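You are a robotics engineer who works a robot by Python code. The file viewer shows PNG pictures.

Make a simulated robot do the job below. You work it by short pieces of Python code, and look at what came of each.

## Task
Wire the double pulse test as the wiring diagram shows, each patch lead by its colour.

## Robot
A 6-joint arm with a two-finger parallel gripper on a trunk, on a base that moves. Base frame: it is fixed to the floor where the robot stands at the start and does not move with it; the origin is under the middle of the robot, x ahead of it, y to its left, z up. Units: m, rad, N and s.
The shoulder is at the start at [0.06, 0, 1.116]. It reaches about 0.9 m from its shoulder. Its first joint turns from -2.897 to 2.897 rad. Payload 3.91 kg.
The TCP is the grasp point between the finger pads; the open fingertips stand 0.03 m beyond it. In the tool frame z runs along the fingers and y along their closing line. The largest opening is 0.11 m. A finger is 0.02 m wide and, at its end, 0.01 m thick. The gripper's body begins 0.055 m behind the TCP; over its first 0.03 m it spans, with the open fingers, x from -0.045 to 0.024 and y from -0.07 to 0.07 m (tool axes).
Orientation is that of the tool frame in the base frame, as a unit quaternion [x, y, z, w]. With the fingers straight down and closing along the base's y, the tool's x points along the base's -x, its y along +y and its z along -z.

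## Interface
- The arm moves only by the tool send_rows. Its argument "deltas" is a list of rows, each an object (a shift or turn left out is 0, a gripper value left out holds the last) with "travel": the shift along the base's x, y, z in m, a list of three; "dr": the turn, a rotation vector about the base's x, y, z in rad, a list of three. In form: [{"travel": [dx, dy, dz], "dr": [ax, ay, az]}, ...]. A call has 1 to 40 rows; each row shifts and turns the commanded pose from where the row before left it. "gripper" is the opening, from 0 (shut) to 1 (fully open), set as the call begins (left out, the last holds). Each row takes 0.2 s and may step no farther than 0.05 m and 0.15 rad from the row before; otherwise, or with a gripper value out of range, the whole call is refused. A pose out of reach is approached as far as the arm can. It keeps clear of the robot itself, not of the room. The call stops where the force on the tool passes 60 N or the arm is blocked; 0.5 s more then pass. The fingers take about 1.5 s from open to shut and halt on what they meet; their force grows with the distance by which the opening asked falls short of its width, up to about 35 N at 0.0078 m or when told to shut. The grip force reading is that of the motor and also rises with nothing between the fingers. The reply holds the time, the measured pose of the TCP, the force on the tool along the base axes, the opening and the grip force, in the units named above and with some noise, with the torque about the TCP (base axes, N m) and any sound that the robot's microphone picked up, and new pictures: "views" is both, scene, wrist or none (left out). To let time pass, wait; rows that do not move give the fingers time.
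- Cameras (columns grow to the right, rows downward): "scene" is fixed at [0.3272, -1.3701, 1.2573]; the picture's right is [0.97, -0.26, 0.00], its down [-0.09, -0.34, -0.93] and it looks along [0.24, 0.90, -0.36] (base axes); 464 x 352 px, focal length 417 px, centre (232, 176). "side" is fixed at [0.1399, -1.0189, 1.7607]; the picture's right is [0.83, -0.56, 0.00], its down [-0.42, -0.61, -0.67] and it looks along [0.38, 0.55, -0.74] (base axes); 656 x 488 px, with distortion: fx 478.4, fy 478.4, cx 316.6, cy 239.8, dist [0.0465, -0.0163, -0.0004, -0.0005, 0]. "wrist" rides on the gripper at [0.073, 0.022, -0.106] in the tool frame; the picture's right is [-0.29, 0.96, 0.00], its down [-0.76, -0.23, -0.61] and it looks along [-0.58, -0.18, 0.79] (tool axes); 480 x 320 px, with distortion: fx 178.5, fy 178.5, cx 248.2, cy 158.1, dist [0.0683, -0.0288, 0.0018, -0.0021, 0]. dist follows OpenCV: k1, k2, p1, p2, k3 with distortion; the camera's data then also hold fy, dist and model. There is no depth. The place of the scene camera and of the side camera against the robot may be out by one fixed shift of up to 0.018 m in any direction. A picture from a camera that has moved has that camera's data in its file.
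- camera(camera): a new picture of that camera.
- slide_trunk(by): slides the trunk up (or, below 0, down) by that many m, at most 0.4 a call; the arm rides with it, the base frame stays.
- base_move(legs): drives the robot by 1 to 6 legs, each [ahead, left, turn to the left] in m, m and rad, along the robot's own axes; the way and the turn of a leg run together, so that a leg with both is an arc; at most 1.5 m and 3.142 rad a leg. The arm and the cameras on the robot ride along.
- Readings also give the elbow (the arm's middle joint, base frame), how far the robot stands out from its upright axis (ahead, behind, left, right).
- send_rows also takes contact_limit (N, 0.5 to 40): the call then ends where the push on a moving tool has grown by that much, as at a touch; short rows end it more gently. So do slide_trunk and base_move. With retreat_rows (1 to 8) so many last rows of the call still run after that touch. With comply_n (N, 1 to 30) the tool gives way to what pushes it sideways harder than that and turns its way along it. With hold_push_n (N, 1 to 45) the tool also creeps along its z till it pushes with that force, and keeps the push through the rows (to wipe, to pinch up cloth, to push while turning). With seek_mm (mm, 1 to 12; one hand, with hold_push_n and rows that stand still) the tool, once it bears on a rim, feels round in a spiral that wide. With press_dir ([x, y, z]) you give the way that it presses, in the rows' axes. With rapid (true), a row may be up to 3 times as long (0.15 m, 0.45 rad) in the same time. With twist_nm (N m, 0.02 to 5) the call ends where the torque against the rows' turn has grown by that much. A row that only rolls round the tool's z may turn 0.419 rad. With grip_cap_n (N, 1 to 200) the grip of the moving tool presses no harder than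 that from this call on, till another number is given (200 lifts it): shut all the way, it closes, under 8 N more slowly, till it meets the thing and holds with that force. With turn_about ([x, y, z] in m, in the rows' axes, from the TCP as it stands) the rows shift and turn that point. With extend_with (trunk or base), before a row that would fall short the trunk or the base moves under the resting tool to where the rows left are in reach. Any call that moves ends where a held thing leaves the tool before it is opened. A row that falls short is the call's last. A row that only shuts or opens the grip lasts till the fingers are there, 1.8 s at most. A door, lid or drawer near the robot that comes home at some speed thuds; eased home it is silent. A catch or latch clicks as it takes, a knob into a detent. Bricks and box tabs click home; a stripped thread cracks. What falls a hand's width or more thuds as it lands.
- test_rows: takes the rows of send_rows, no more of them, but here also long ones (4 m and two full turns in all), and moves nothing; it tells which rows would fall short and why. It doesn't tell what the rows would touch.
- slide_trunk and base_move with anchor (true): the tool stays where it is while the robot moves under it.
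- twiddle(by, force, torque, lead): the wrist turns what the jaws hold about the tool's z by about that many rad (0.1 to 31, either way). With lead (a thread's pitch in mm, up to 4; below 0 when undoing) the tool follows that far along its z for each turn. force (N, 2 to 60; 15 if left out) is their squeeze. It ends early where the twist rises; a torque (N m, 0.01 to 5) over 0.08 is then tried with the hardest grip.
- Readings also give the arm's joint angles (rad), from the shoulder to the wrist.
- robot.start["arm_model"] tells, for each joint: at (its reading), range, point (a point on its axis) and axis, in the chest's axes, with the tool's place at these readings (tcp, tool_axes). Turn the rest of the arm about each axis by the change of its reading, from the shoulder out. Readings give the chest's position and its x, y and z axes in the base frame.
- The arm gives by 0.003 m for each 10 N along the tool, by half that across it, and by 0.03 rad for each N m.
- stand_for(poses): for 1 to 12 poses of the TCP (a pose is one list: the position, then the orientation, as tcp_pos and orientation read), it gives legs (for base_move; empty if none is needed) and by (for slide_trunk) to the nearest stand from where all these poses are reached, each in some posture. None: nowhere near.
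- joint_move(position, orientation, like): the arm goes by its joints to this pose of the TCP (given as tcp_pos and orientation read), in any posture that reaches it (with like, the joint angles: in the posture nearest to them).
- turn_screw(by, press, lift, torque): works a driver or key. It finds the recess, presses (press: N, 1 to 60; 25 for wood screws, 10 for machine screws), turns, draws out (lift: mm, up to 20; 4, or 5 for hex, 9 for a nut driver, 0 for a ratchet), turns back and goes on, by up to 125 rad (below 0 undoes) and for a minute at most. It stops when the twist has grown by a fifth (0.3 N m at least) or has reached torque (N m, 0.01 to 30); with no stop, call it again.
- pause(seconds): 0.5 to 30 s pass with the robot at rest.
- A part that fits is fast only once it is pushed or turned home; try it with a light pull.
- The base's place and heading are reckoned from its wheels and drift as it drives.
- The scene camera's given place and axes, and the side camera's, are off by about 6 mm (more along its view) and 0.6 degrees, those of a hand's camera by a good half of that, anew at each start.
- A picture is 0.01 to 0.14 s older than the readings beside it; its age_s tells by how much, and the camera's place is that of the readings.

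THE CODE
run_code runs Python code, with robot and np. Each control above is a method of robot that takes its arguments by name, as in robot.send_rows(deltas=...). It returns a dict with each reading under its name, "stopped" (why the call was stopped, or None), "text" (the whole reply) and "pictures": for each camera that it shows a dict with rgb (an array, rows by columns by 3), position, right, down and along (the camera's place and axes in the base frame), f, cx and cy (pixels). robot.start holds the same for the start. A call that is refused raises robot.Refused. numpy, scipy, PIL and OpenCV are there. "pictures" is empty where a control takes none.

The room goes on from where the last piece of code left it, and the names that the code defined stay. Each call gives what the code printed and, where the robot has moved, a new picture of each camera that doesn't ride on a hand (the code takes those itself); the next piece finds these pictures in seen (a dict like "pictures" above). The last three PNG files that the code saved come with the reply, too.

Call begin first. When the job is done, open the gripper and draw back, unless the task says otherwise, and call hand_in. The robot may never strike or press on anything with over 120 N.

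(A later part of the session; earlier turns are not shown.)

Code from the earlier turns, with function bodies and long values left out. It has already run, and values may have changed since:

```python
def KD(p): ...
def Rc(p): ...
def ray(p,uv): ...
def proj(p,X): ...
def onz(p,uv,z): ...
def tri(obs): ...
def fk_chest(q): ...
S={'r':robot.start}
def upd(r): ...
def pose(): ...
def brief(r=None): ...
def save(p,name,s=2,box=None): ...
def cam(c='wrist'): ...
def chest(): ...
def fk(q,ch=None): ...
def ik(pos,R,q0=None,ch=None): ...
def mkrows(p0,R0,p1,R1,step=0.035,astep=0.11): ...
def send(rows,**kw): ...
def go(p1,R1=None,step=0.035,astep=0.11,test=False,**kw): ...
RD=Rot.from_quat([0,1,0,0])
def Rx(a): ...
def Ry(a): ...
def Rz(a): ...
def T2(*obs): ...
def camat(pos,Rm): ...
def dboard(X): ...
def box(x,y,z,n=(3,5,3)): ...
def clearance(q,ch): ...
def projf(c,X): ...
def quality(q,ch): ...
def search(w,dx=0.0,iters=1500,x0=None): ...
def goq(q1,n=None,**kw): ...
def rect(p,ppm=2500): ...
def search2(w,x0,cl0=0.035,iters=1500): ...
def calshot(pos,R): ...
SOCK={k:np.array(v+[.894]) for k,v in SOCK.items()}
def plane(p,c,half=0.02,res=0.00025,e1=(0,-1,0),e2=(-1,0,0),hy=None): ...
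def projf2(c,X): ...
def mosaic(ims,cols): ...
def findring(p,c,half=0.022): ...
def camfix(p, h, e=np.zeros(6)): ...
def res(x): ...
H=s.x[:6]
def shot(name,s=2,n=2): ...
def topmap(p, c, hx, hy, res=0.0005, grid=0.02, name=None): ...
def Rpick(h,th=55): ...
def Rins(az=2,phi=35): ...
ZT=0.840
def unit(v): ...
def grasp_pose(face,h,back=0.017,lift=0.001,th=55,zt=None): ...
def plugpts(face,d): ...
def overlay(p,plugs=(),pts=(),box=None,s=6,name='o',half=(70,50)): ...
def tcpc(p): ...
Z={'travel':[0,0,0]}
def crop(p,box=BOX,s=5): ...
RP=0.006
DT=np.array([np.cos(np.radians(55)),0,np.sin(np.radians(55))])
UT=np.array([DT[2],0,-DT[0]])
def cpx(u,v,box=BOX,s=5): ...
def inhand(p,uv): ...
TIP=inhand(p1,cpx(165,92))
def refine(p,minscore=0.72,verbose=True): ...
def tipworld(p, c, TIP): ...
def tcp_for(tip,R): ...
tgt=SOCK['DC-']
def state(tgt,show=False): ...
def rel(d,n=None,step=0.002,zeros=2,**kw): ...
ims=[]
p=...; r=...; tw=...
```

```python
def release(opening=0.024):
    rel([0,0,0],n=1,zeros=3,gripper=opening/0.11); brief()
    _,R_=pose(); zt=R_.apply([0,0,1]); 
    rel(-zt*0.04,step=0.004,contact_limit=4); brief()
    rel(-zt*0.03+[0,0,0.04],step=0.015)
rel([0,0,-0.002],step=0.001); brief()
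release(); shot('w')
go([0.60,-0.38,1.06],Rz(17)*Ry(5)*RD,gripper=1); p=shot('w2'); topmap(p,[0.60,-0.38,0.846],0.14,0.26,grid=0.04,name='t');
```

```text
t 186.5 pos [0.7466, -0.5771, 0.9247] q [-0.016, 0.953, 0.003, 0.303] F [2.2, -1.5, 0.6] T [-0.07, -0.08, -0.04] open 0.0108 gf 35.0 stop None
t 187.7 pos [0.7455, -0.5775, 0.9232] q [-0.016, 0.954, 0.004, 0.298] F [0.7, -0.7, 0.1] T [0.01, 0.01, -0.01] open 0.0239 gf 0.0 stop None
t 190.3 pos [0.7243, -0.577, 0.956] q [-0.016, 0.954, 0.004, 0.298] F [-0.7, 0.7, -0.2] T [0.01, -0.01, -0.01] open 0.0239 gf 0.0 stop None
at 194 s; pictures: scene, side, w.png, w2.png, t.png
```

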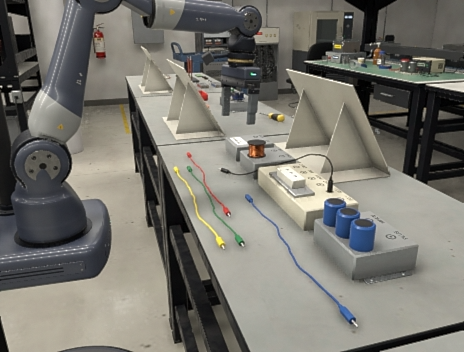

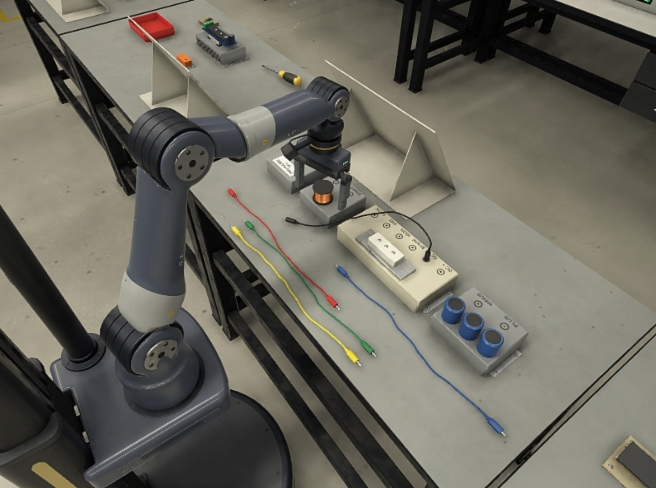

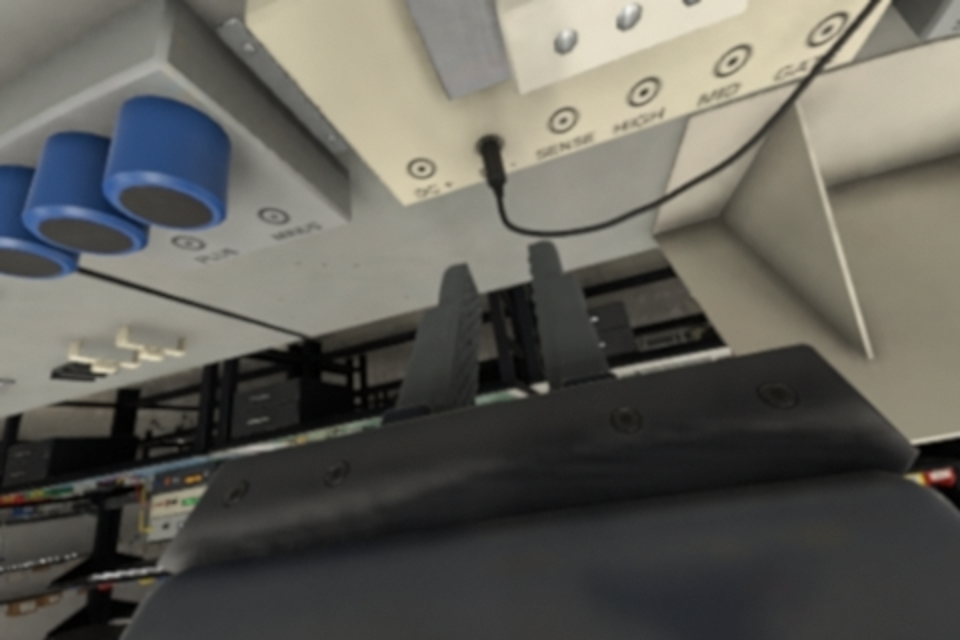

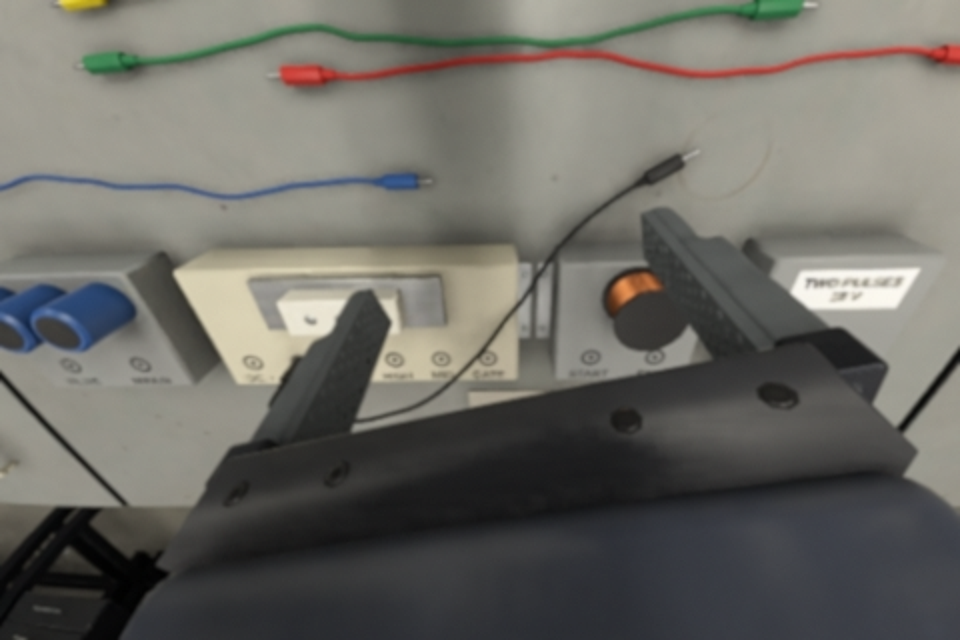

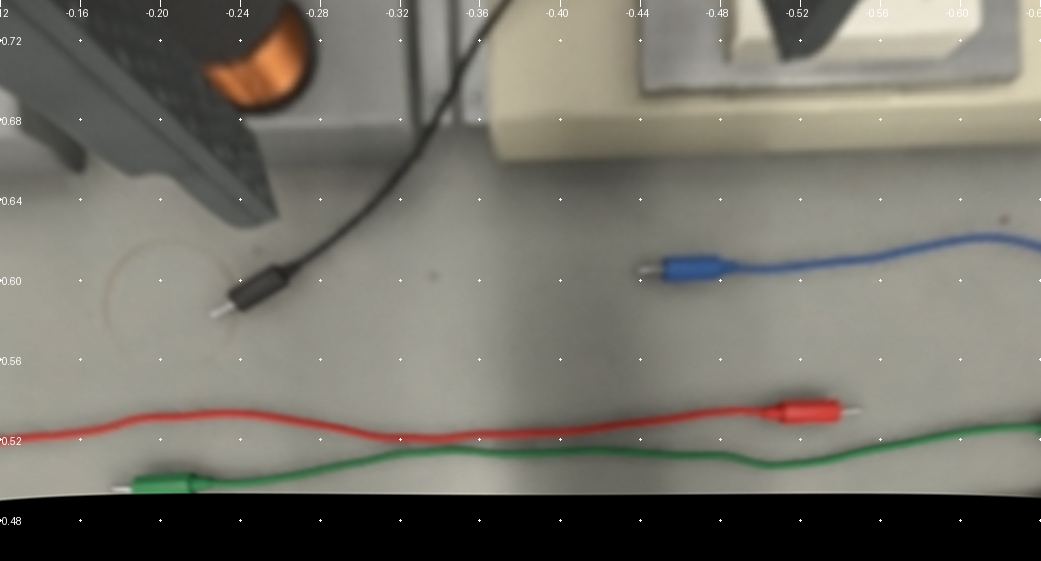

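```python
def toolray(uv):
    c=camfix(camat(np.zeros(3),np.eye(3)),H); return ray(c,uv)
for uv in [(228,460),(805,345),(162,565),(916,455)]:
    o,d=toolray(np.array(uv)/2); print(o+d*(0.024-o[0])/d[0])
def grasp_pose(face,h,back=0.016,lift=0.001,th=55,zt=None):
    h=unit([h[0],h[1],0]);R=Rpick(h,th)
    A=np.array([face[0],face[1],(ZT if zt is None else zt)+lift])-h*back
    return A-R.apply([-0.01 if th>0 else 0.01,0,0.03]),R
face=np.array([0.589,-0.237,ZT+RP]);h=unit([-0.54,0.84,0])
pg,Rg=grasp_pose(face,h,back=0.009,th=-15)
print(go(pg+[0,0,0.12],Rg,test=True))
go(pg+[0,0,0.12],Rg,gripper=0.028/0.11); go(pg+[0,0,0.04],Rg,contact_limit=4); brief()
p=shot('w'); overlay(p,[(face,h)]);
```

```text
[ 0.024  -0.0514 -0.0568]
[ 0.024   0.0534 -0.0568]
[ 0.024  -0.0511 -0.0749]
[ 0.024   0.0535 -0.075 ]
every row is in reach
t 201.8 pos [0.5954, -0.2456, 0.9161] q [0.476, 0.87, -0.065, 0.112] F [0.5, -0.5, 0.6] T [0.02, 0.0, -0.01] open 0.0281 gf 0.0 stop None
at 202 s; pictures: scene, side, w.png, o.png
```

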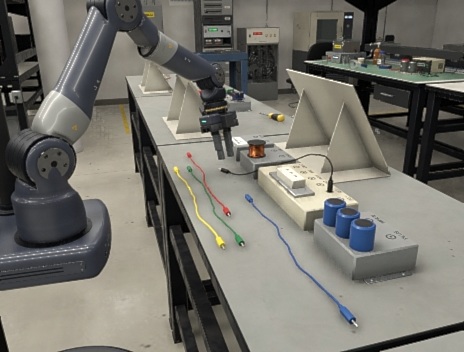

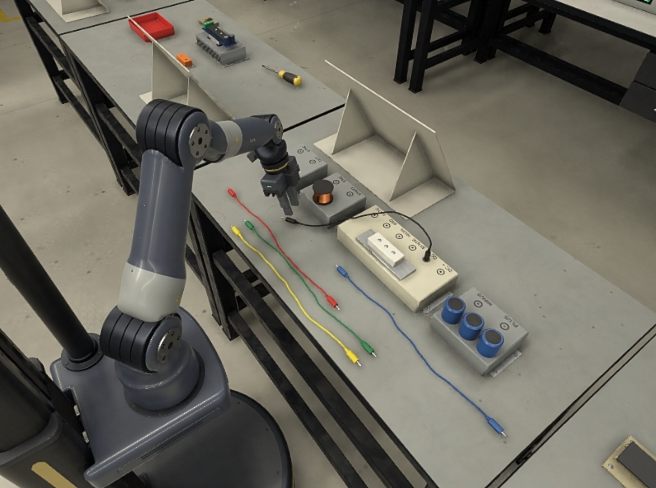

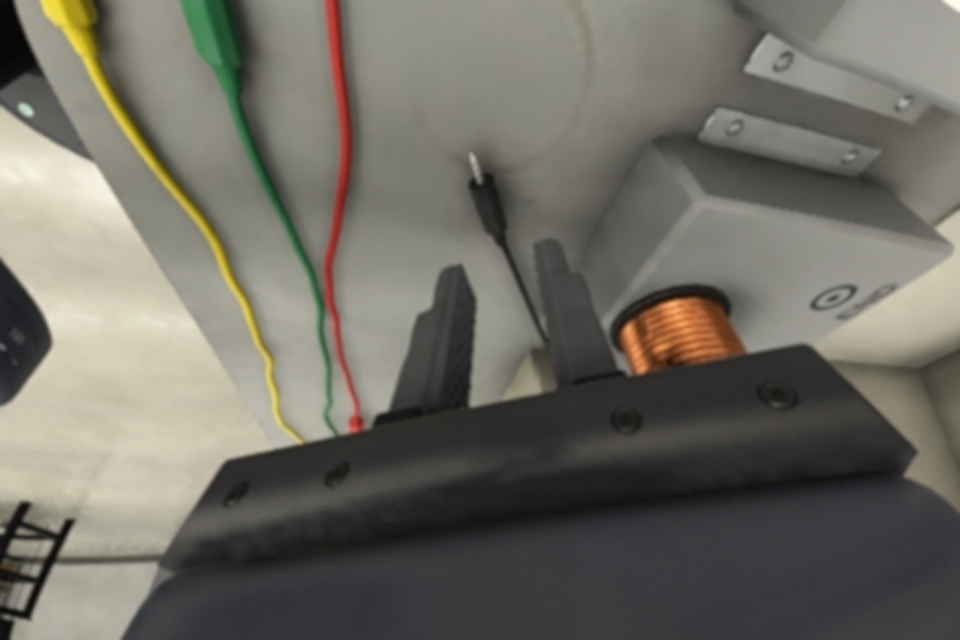

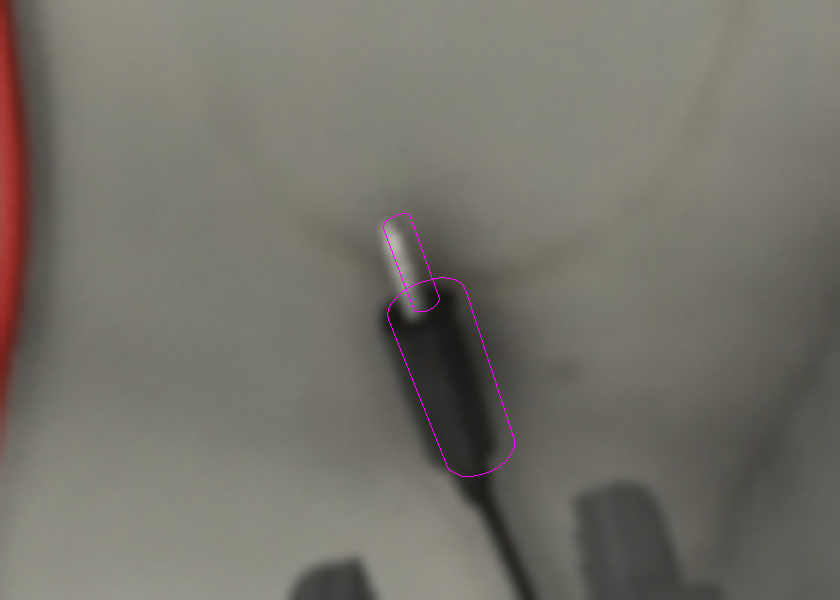

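```python
def opx(p,ref,u,v,half=(70,50),s=6):
    c_=projf2(p,ref)[0][0].astype(int); return np.array([(u+.5)/s-.5+c_[0]-half[0],(v+.5)/s-.5+c_[1]-half[1]])
PINL=0.0135
def plugpts(face,d):
    d=unit(d);a=unit(np.cross(d,[0.3,0.5,0.81]));b=np.cross(d,a);t=np.linspace(0,2*np.pi,24)[:,None];c=np.cos(t)*a+np.sin(t)*b
    return np.vstack([face+RP*c,face-0.027*d+RP*c]),np.vstack([face+0.002*c,face+PINL*d+0.002*c])
a=onz(p,opx(p,face,392,224),ZT+RP);b=onz(p,opx(p,face,416,320),ZT+RP);cc=onz(p,opx(p,face,466,462),ZT+RP);print(a,b,cc,unit(a-cc))
face=b;h=unit(a-cc)
pg,Rg=grasp_pose(face,h,back=0.007,th=-15)
def descend(pg,Rg):
    go(pg+[0,0,0.006],Rg,step=0.006,contact_limit=4)
    if S['r']['stopped']: brief(); return False
    r=rel([0,0,-0.010],step=0.0008,zeros=0,contact_limit=2.2); print('touch dz',pose()[0]-pg,r['contact_force'],bool(r['stopped']))
    rel([0,0,0.0012],zeros=1); return True
descend(pg,Rg)
send([Z]*4,gripper=0); brief(); p1=shot('w1',s=0)
rel([0,0,0.015],step=0.005); 
face2=np.array([0.572,-0.345,ZT+RP]);h2=np.array([0,1.,0])
pg2,Rg2=grasp_pose(face2,h2,back=0.007,th=-15)
go(pg2+[0,0,0.02],Rg2,step=0.01,astep=0.06,contact_limit=5); brief(); p2=shot('w')
save(np.hstack([crop(x) for x in (p1,p2)]),'m',1)
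```

```text
[ 0.5817 -0.2269  0.846 ] [ 0.5883 -0.24    0.846 ] [ 0.6026 -0.2633  0.846 ] [-0.4983  0.867   0.    ]
touch dz [-0.0006 -0.0005 -0.0001] [0.8, -0.3, 0.5] True
t 208.3 pos [0.5899, -0.2461, 0.8727] q [0.496, 0.858, -0.063, 0.117] F [2.2, -1.5, 2.7] T [0.04, -0.01, -0.01] open 0.0108 gf 35.2 stop None
t 214.1 pos [0.5724, -0.3532, 0.893] q [0.702, 0.7, -0.092, 0.092] F [0.2, 0.4, 1.3] T [0.0, 0.01, -0.02] open 0.0108 gf 35.0 stop None
at 214 s; pictures: scene, side, w.png, m.png
```

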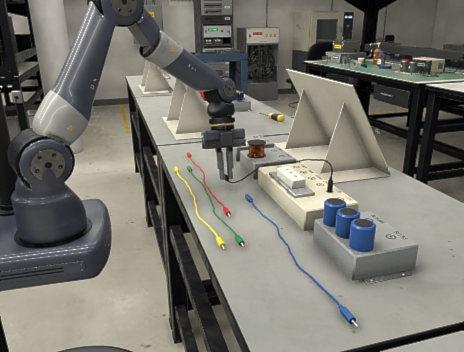

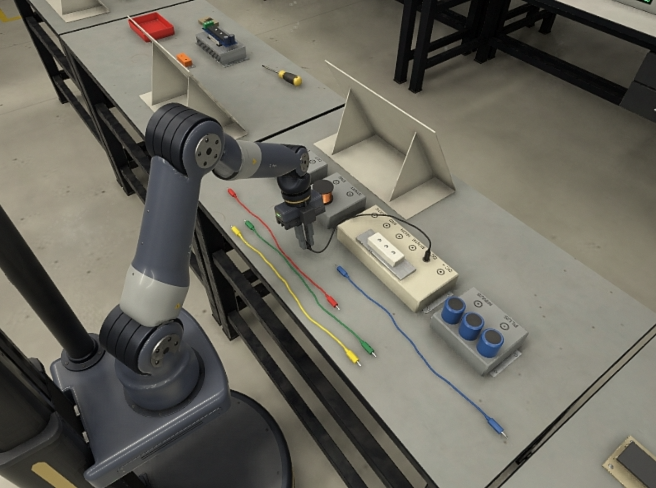

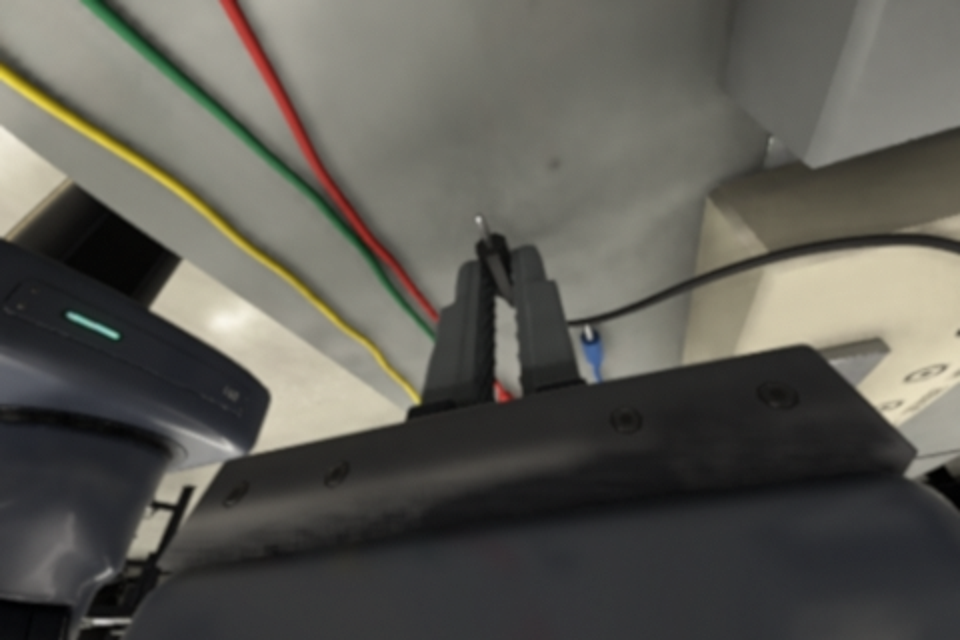

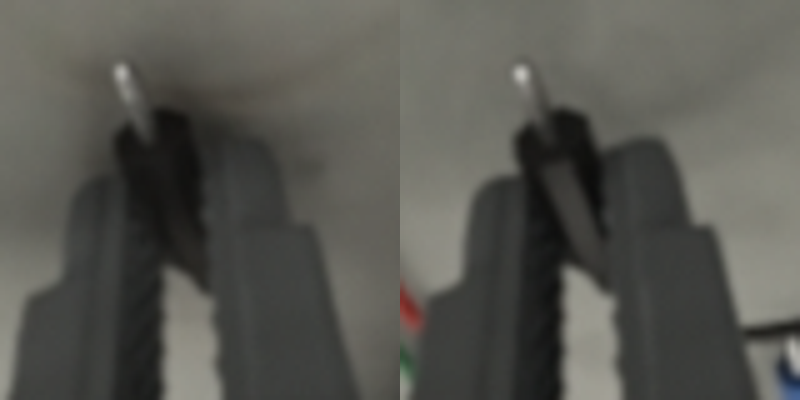

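```python
face2=np.array([0.556,-0.312,ZT+RP]);h2=unit([-0.22,0.98,0])
pg2,Rg2=grasp_pose(face2,h2,back=0.007,th=-15)
go(pg2+[0,0,0.012],Rg2,step=0.01,astep=0.06,contact_limit=5)
descend(pg2,Rg2); p1=shot('w1',s=0)
send([Z]*4,gripper=0.018/0.11); brief(); p2=shot('w2',s=0)
send([Z]*4,gripper=0.026/0.11); brief(); p3=shot('w')
save(np.hstack([crop(x) for x in (p1,p2,p3)]),'m',1)
```

```text
touch dz [-0.0001 -0.0012  0.0011] [0.1, 0.9, -0.1] True
t 221.1 pos [0.5562, -0.3218, 0.8753] q [0.622, 0.772, -0.08, 0.103] F [-0.2, 0.7, 0.5] T [0.03, 0.02, 0.0] open 0.0182 gf 0.3 stop None
t 222.3 pos [0.5565, -0.322, 0.8757] q [0.622, 0.772, -0.08, 0.102] F [-0.2, 0.2, -0.3] T [0.0, 0.02, 0.01] open 0.0258 gf 0.0 stop None
at 222 s; pictures: scene, side, w.png, m.png
```

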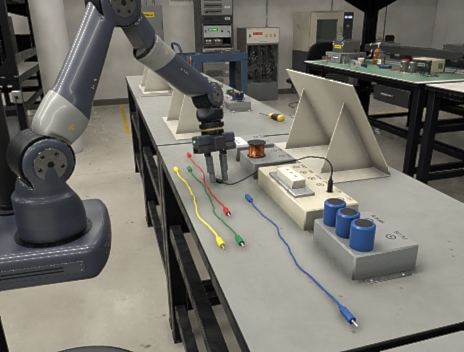

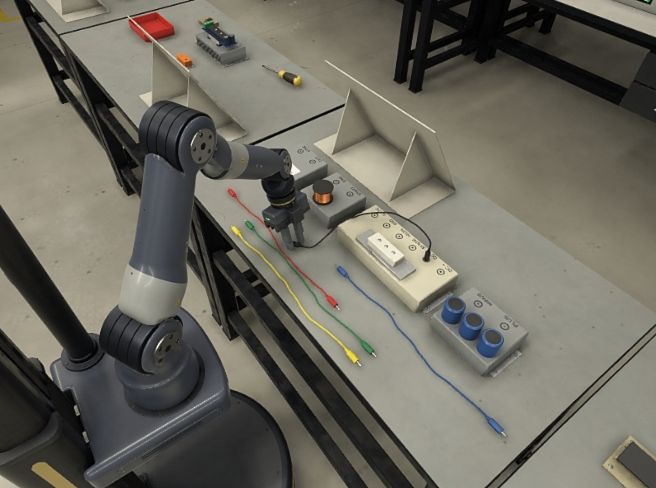

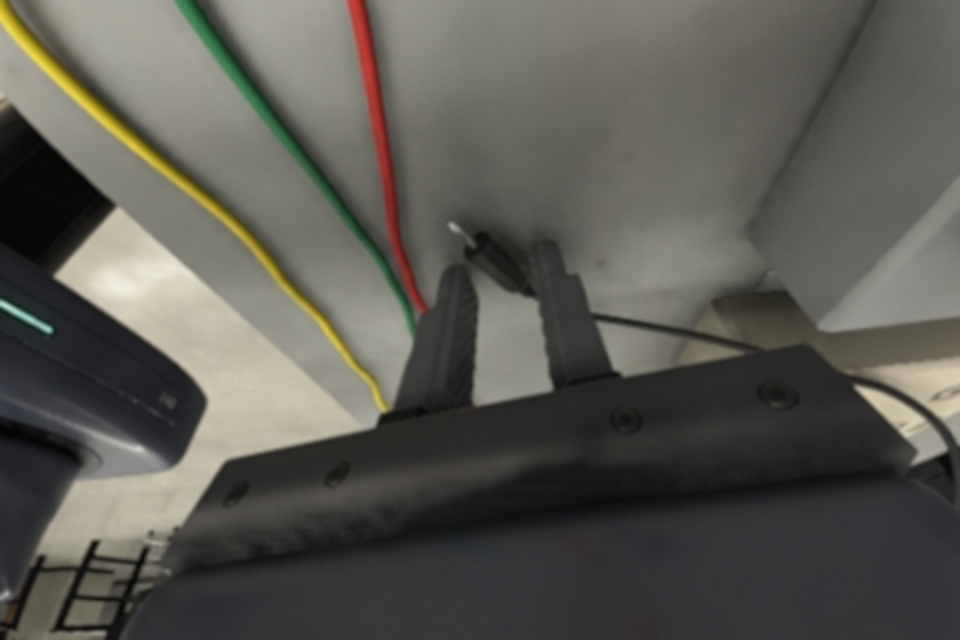

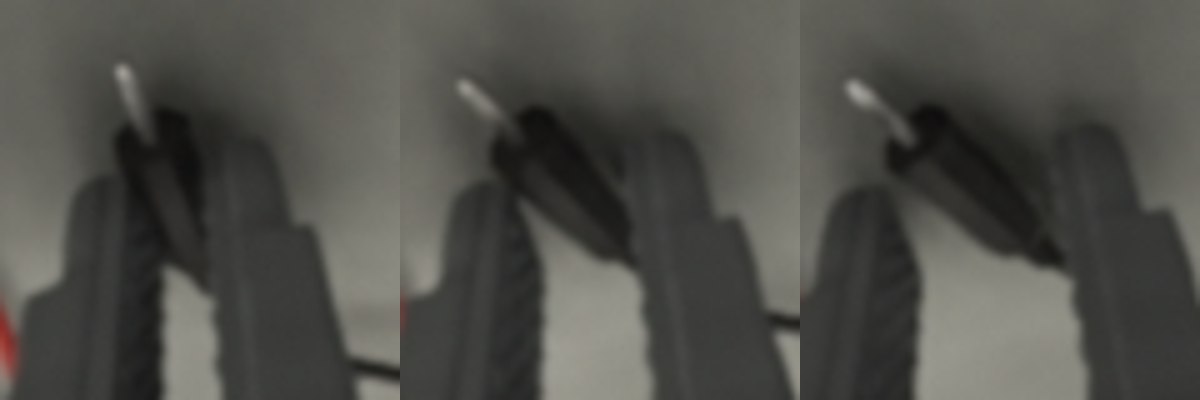

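```python
rel([0,0,0.05],step=0.008)
go([0.552,-0.325,0.94],Rpick([-0.25,0.97],20),gripper=0.032/0.11); p=shot('w'); topmap(p,[0.56,-0.32,0.846],0.05,0.08,res=0.0002,grid=0.01,name='t');
```

```text
at 227 s; pictures: scene, side, w.png, t.png
```

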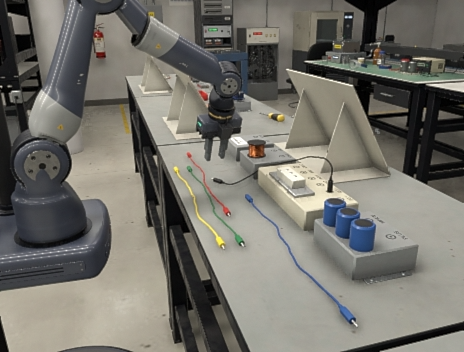

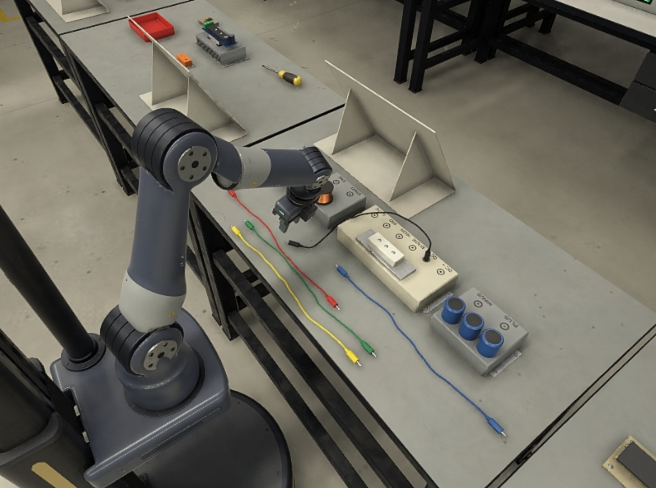

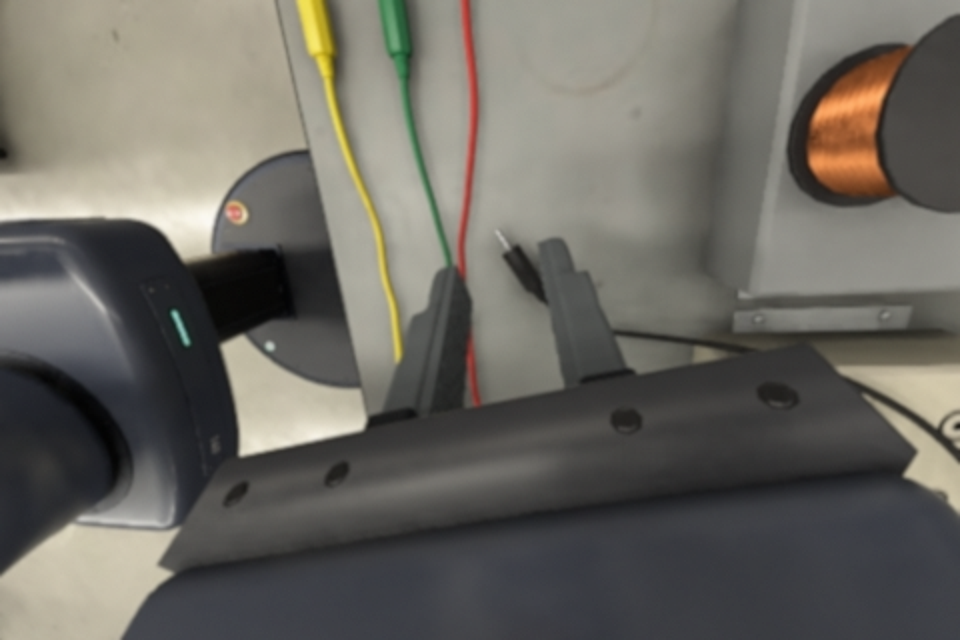

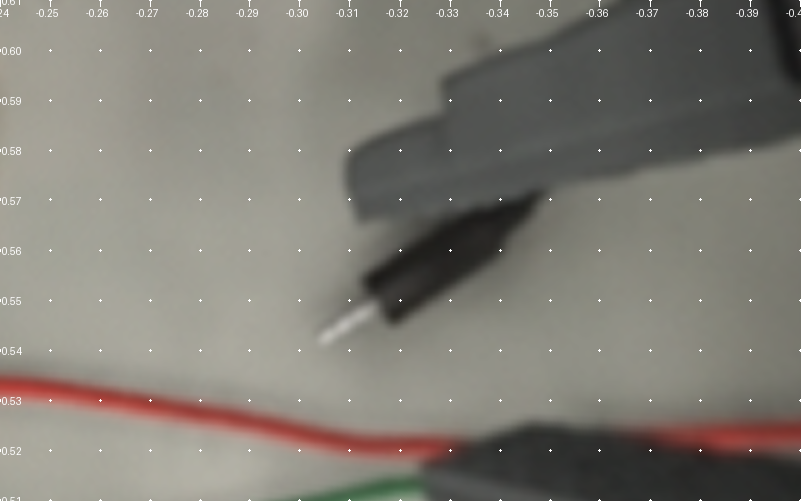

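```python
face=np.array([0.555,-0.3137,ZT+RP]);h=unit([-0.31,0.95,0])
pg,Rg=grasp_pose(face,h,back=0.0165)
go(pg+[0,0,0.06],Rg,gripper=0.028/0.11,contact_limit=5); brief()
go(pg+[0,0,0.02],Rg,step=0.008,contact_limit=4); brief()
ok=descend(pg,Rg); p0=shot('w0',s=0)
if ok:
    send([Z]*4,gripper=0); brief(); p1=shot('w')
    save(np.hstack([crop(x) for x in (p0,p1)]),'m',1)
```

```text
t 228.7 pos [0.565, -0.3488, 0.9269] q [0.518, 0.719, 0.274, -0.374] F [-0.9, -0.2, -1.0] T [0.02, 0.02, 0.0] open 0.028 gf 0.1 stop None
t 231.4 pos [0.5677, -0.3463, 0.8879] q [0.521, 0.718, 0.267, -0.377] F [-0.4, 0.1, -0.8] T [0.01, -0.01, -0.03] open 0.028 gf 0.2 stop None
touch dz [-0.0017  0.0008 -0.0015] [-0.4, 0.5, 0.3] True
t 237.3 pos [0.5653, -0.3482, 0.8668] q [0.522, 0.717, 0.272, -0.373] F [-0.8, 0.4, 0.3] T [-0.02, 0.0, -0.02] open 0.0111 gf 35.1 stop None
at 237 s; pictures: scene, side, w.png, m.png
```

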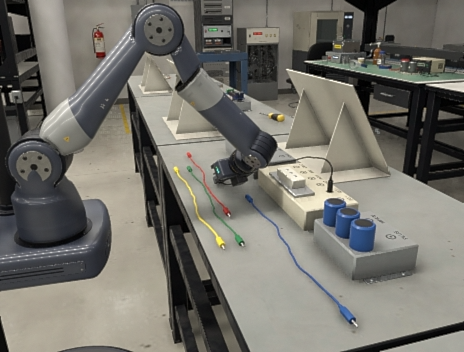

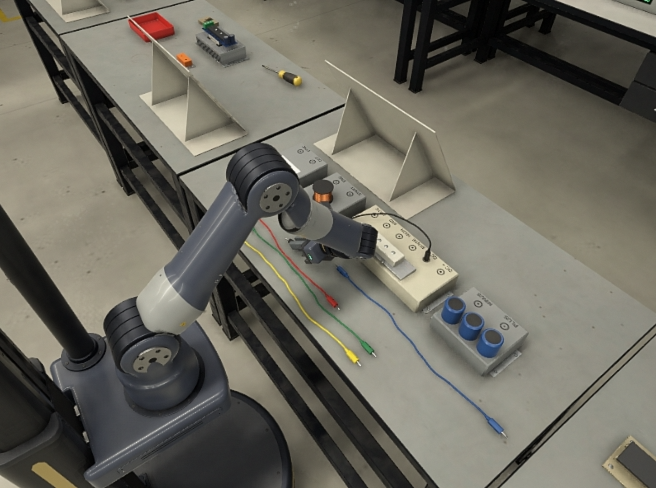

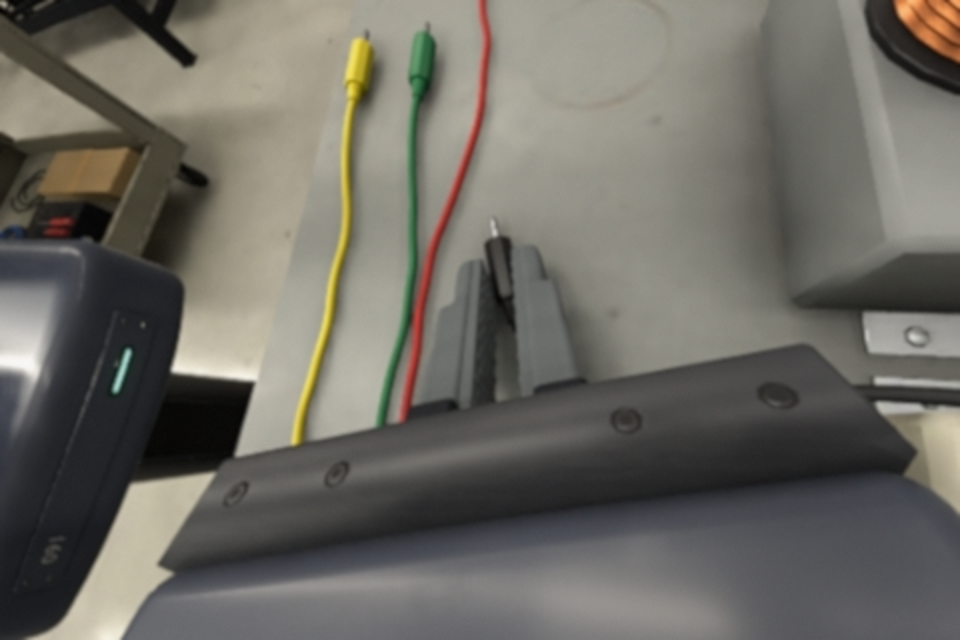

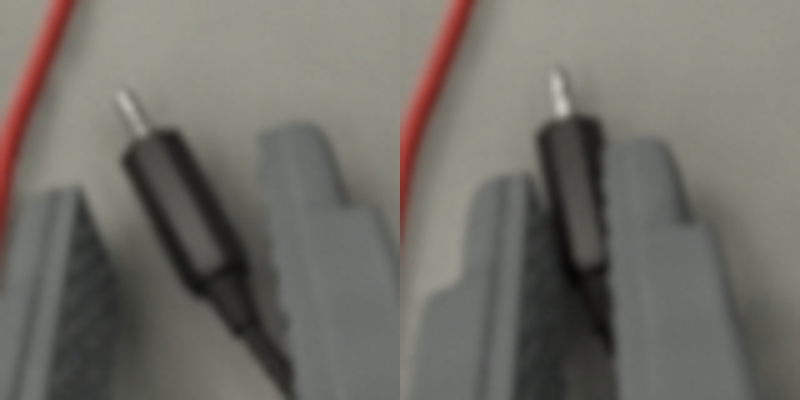

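```python
send([Z]*3,gripper=0.016/0.11); rel(h*0.0055+[0,0,-0.0003],step=0.002); p0=shot('w0',s=0)
send([Z]*4,gripper=0); brief(); p1=shot('w1',s=0)
rel([0,0,0.03],step=0.006); p2=shot('w2',s=0)
save(np.hstack([crop(x) for x in (p0,p1,p2)]),'m',1)
```

```text
t 240.6 pos [0.563, -0.3446, 0.8657] q [0.523, 0.716, 0.272, -0.373] F [1.4, -0.5, 3.1] T [0.04, -0.03, -0.01] open 0.0105 gf 35.8 stop None
at 242 s; pictures: scene, side, m.png
```

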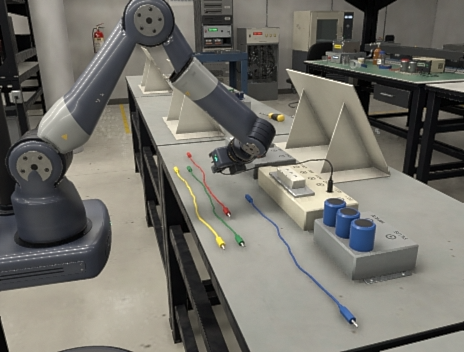

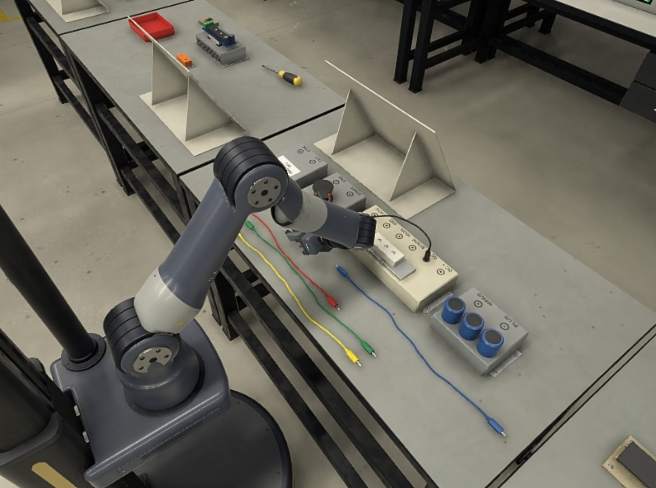

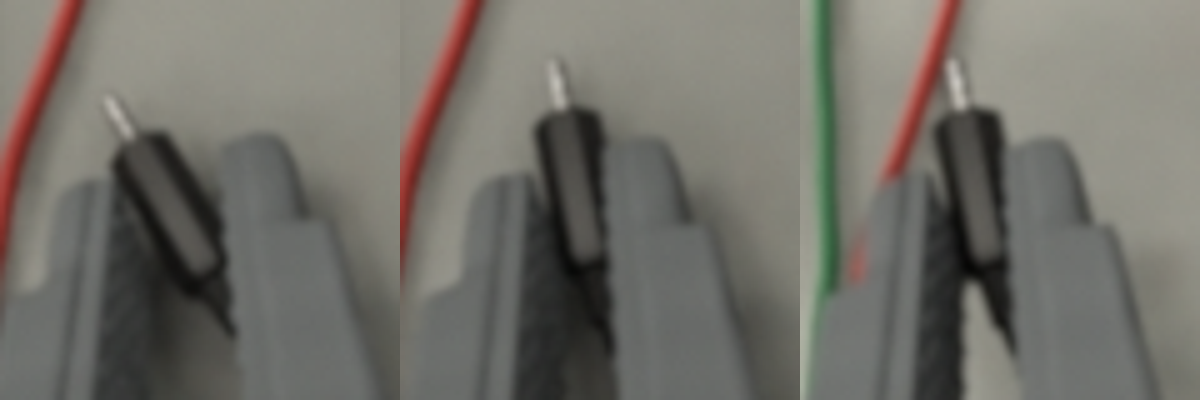

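```python
rel([0,0,-0.024],step=0.005,contact_limit=3)
rel([0,0,-0.010],step=0.0008,zeros=0,contact_limit=2.2); rel([0,0,0.0015],zeros=1); brief()
send([Z]*3,gripper=0.026/0.11); p0=shot('w0',s=0)
topmap(p0,[0.555,-0.315,0.846],0.04,0.05,res=0.00015,grid=0.01,name='t');
t_,R_=tcpc(p0); print('A',t_+R_.apply([-.01,0,.03]))
```

```text
t 247.2 pos [0.5613, -0.3429, 0.8678] q [0.523, 0.716, 0.272, -0.374] F [0.0, -0.3, -0.5] T [-0.02, 0.01, -0.02] open 0.0105 gf 34.7 stop None
A [ 0.5587 -0.3275  0.8419]
at 248 s; pictures: scene, side, t.png
```

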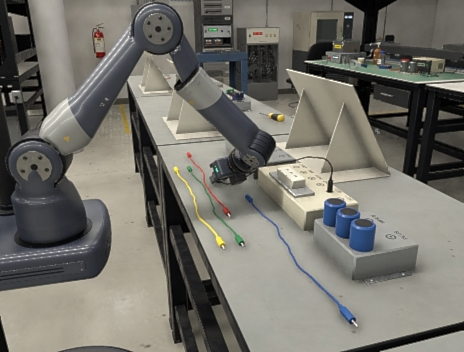

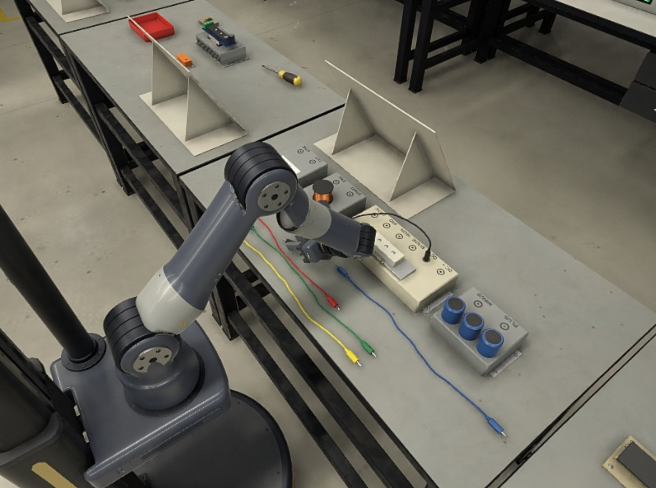

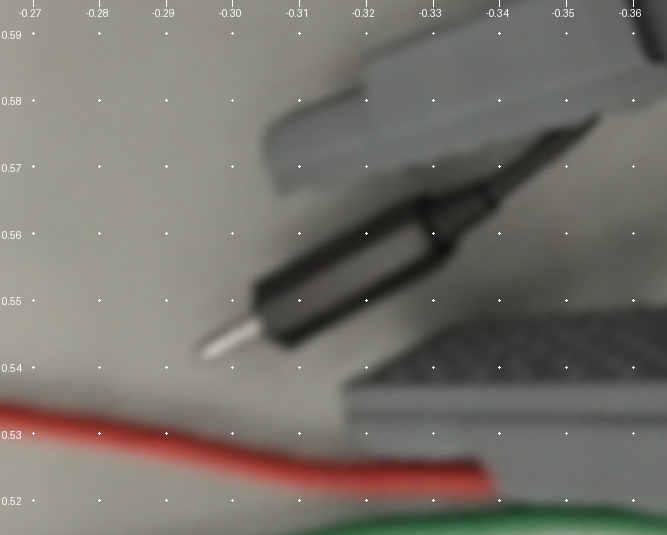

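```python
h=unit([-0.407,0.914,0]); face=np.array([0.555,-0.3197,ZT+RP])+0.015*h
pg,Rg=grasp_pose(face,h,back=0.015)
rel([0,0,0.004],step=0.002)
go(pg+[0,0,0.005],Rg,step=0.003,astep=0.02,contact_limit=4); brief()
descend(pg,Rg); p0=shot('w0',s=0)
send([Z]*4,gripper=0); brief(); p1=shot('w1',s=0)
rel([0,0,0.03],step=0.006); p2=shot('w2',s=0)
save(np.hstack([crop(x) for x in (p0,p1,p2)]),'m',1)
```

```text
t 250.8 pos [0.5616, -0.3349, 0.8714] q [0.482, 0.744, 0.253, -0.388] F [0.2, 0.2, -0.2] T [-0.01, 0.0, 0.03] open 0.0259 gf 0.1 stop None
touch dz [ 0.0008 -0.0015 -0.0011] [0.5, 0.4, 0.7] True
t 255.7 pos [0.5615, -0.3388, 0.8664] q [0.483, 0.744, 0.251, -0.387] F [0.3, -0.7, 0.5] T [0.03, 0.01, -0.01] open 0.0108 gf 35.0 stop None
at 257 s; pictures: scene, side, m.png
```

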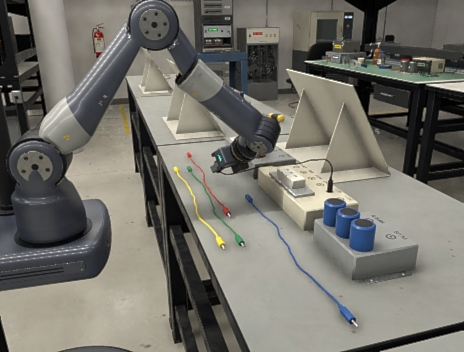

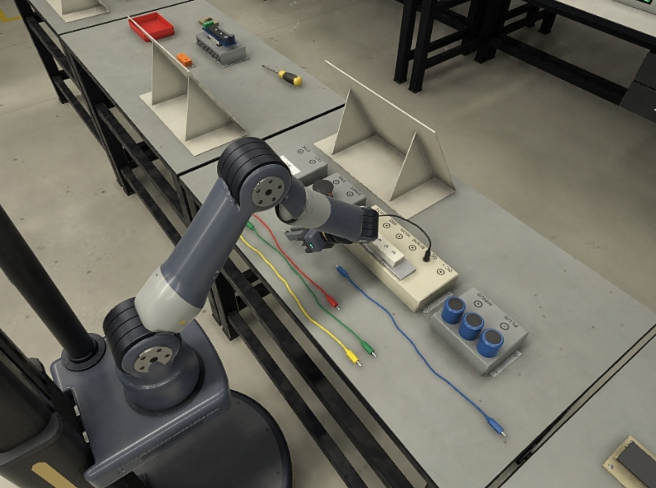

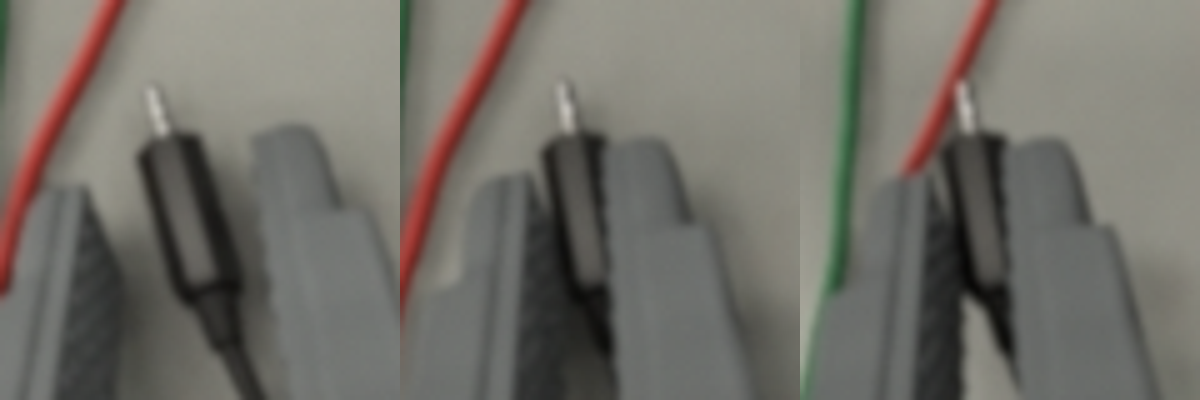

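```python
TIP=inhand(p1,cpx(162,80)); print('tip',TIP,(TIP-[-.01,0,.03])@UT,(TIP-[-.01,0,.03])@DT)
go([0.60,-0.40,1.0],step=0.02,contact_limit=5); 
go([0.68,-0.47,1.07],Rins(),step=0.02,astep=0.08); brief(); sc1=cam('scene')
go([0.80,-0.56,1.09],step=0.015,contact_limit=5); brief(); sc2=cam('scene')
go([0.80,-0.70,1.05],step=0.015,contact_limit=5); brief(); p3=shot('w')
save(np.hstack([crop(x,(200,60,420,260),3) for x in (sc1,sc2)]),'sc',1)
save(np.hstack([crop(x) for x in (p1,p2,p3)]),'m',1)
```

```text
tip [0.013  0.0002 0.0537] 0.005249323418069493 0.03257628419114914
t 268.3 pos [0.6816, -0.4709, 1.0706] q [-0.019, 0.952, 0.007, 0.304] F [-0.2, -0.5, 0.3] T [0.01, 0.01, -0.02] open 0.0108 gf 35.1 stop None
t 274.8 pos [0.8003, -0.5585, 1.0906] q [-0.017, 0.953, 0.006, 0.302] F [-0.1, -0.4, -0.5] T [0.0, -0.04, -0.02] open 0.0108 gf 35.0 stop None
t 281.1 pos [0.7974, -0.7007, 1.0501] q [-0.018, 0.953, 0.007, 0.302] F [-0.7, -1.2, -0.5] T [-0.01, -0.01, 0.0] open 0.0108 gf 35.1 stop None
at 281 s; pictures: scene, side, w.png, sc.png, m.png
```

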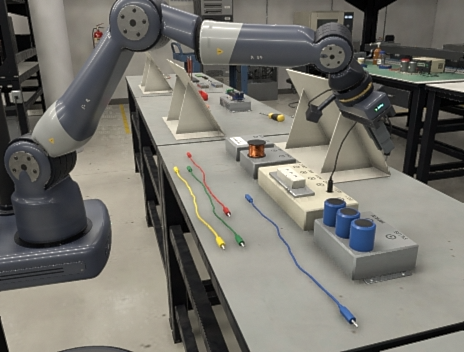

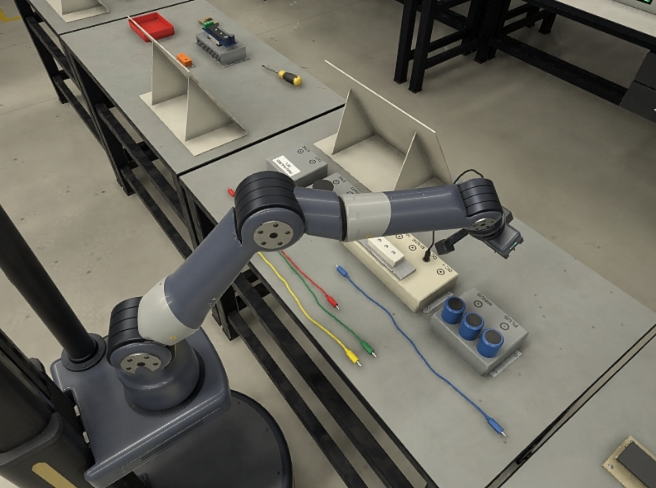

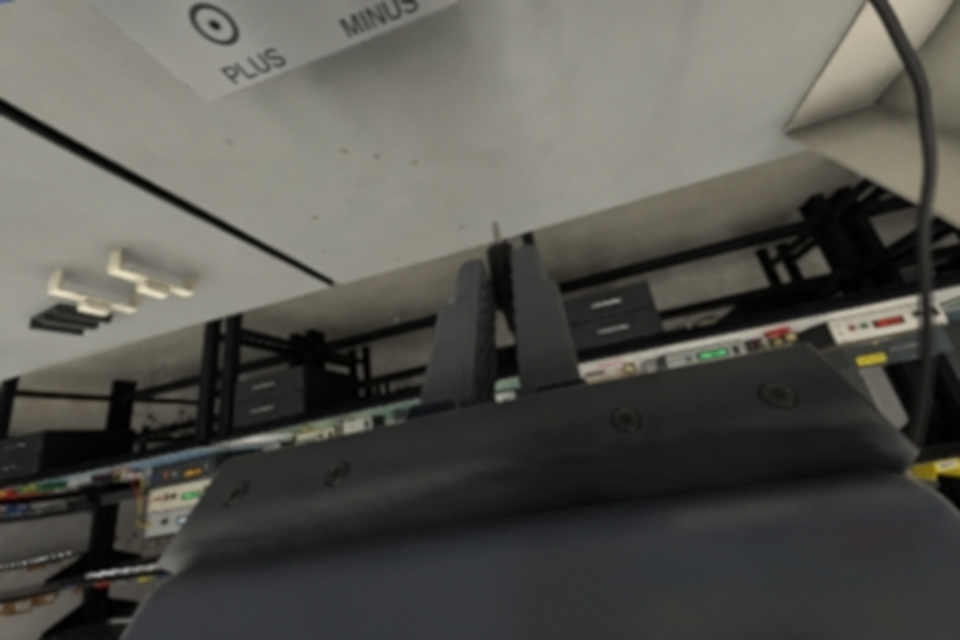

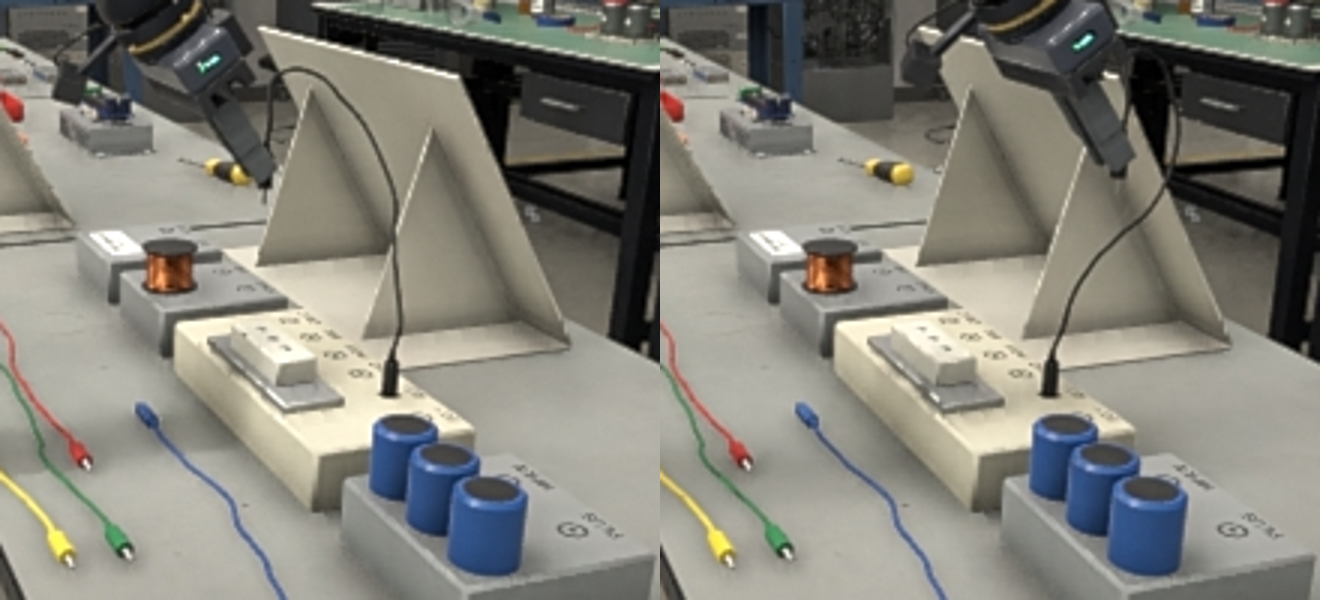

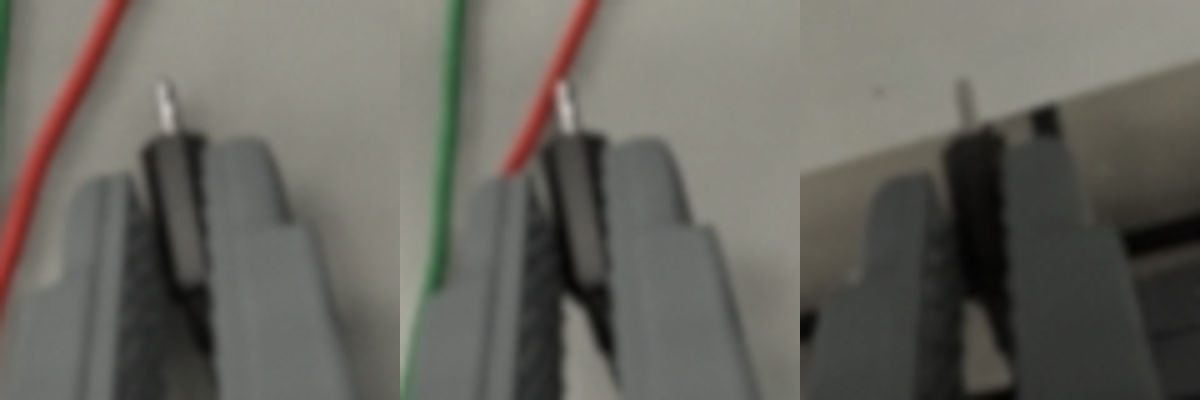

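```python
A_=np.array([-.01,0,.03])
def inhand2(p,uv,depth=0.0051):
    o,d=ray(p,uv);t_,R_=tcpc(p);o=R_.inv().apply(o-t_);d=R_.inv().apply(d)
    s=(depth-(o-A_)@UT)/(d@UT);X=o+s*d;print('TIP',X,'along',(X-A_)@DT);return X
TIP=inhand2(p3,cpx(162,80))
tgt=SOCK['MINUS'];Ri=Rins()
go(tcp_for(tgt+[0,0,0.06],Ri),Ri,step=0.012,contact_limit=5); p,c,tw=state(tgt); im1=p['rgb']
go(tcp_for(tgt+[0,0,0.02],Ri),Ri,step=0.008,contact_limit=4); p,c,tw=state(tgt,True); refine(p)
save(crop(cam('scene'),(240,100,440,290),4),'sc',1)
```

```text
TIP [0.0129 0.0001 0.0538] along 0.03267479566843762
tip-sock mm [ 2.5 -0.8 58.8] F [0.0, -0.2, -0.5] T [-0.01, -0.01, 0.05] stop False
tip-sock mm [-3.7  0.9 21.6] F [0.1, 0.0, -0.5] T [-0.02, -0.05, -0.04] stop False
rings [('DC+', 0.91)] e [-0.0004  0.      0.0003  0.0002  0.0007  0.0002] res 0.02359254548429135
at 288 s; pictures: scene, side, w.png, sc.png
```

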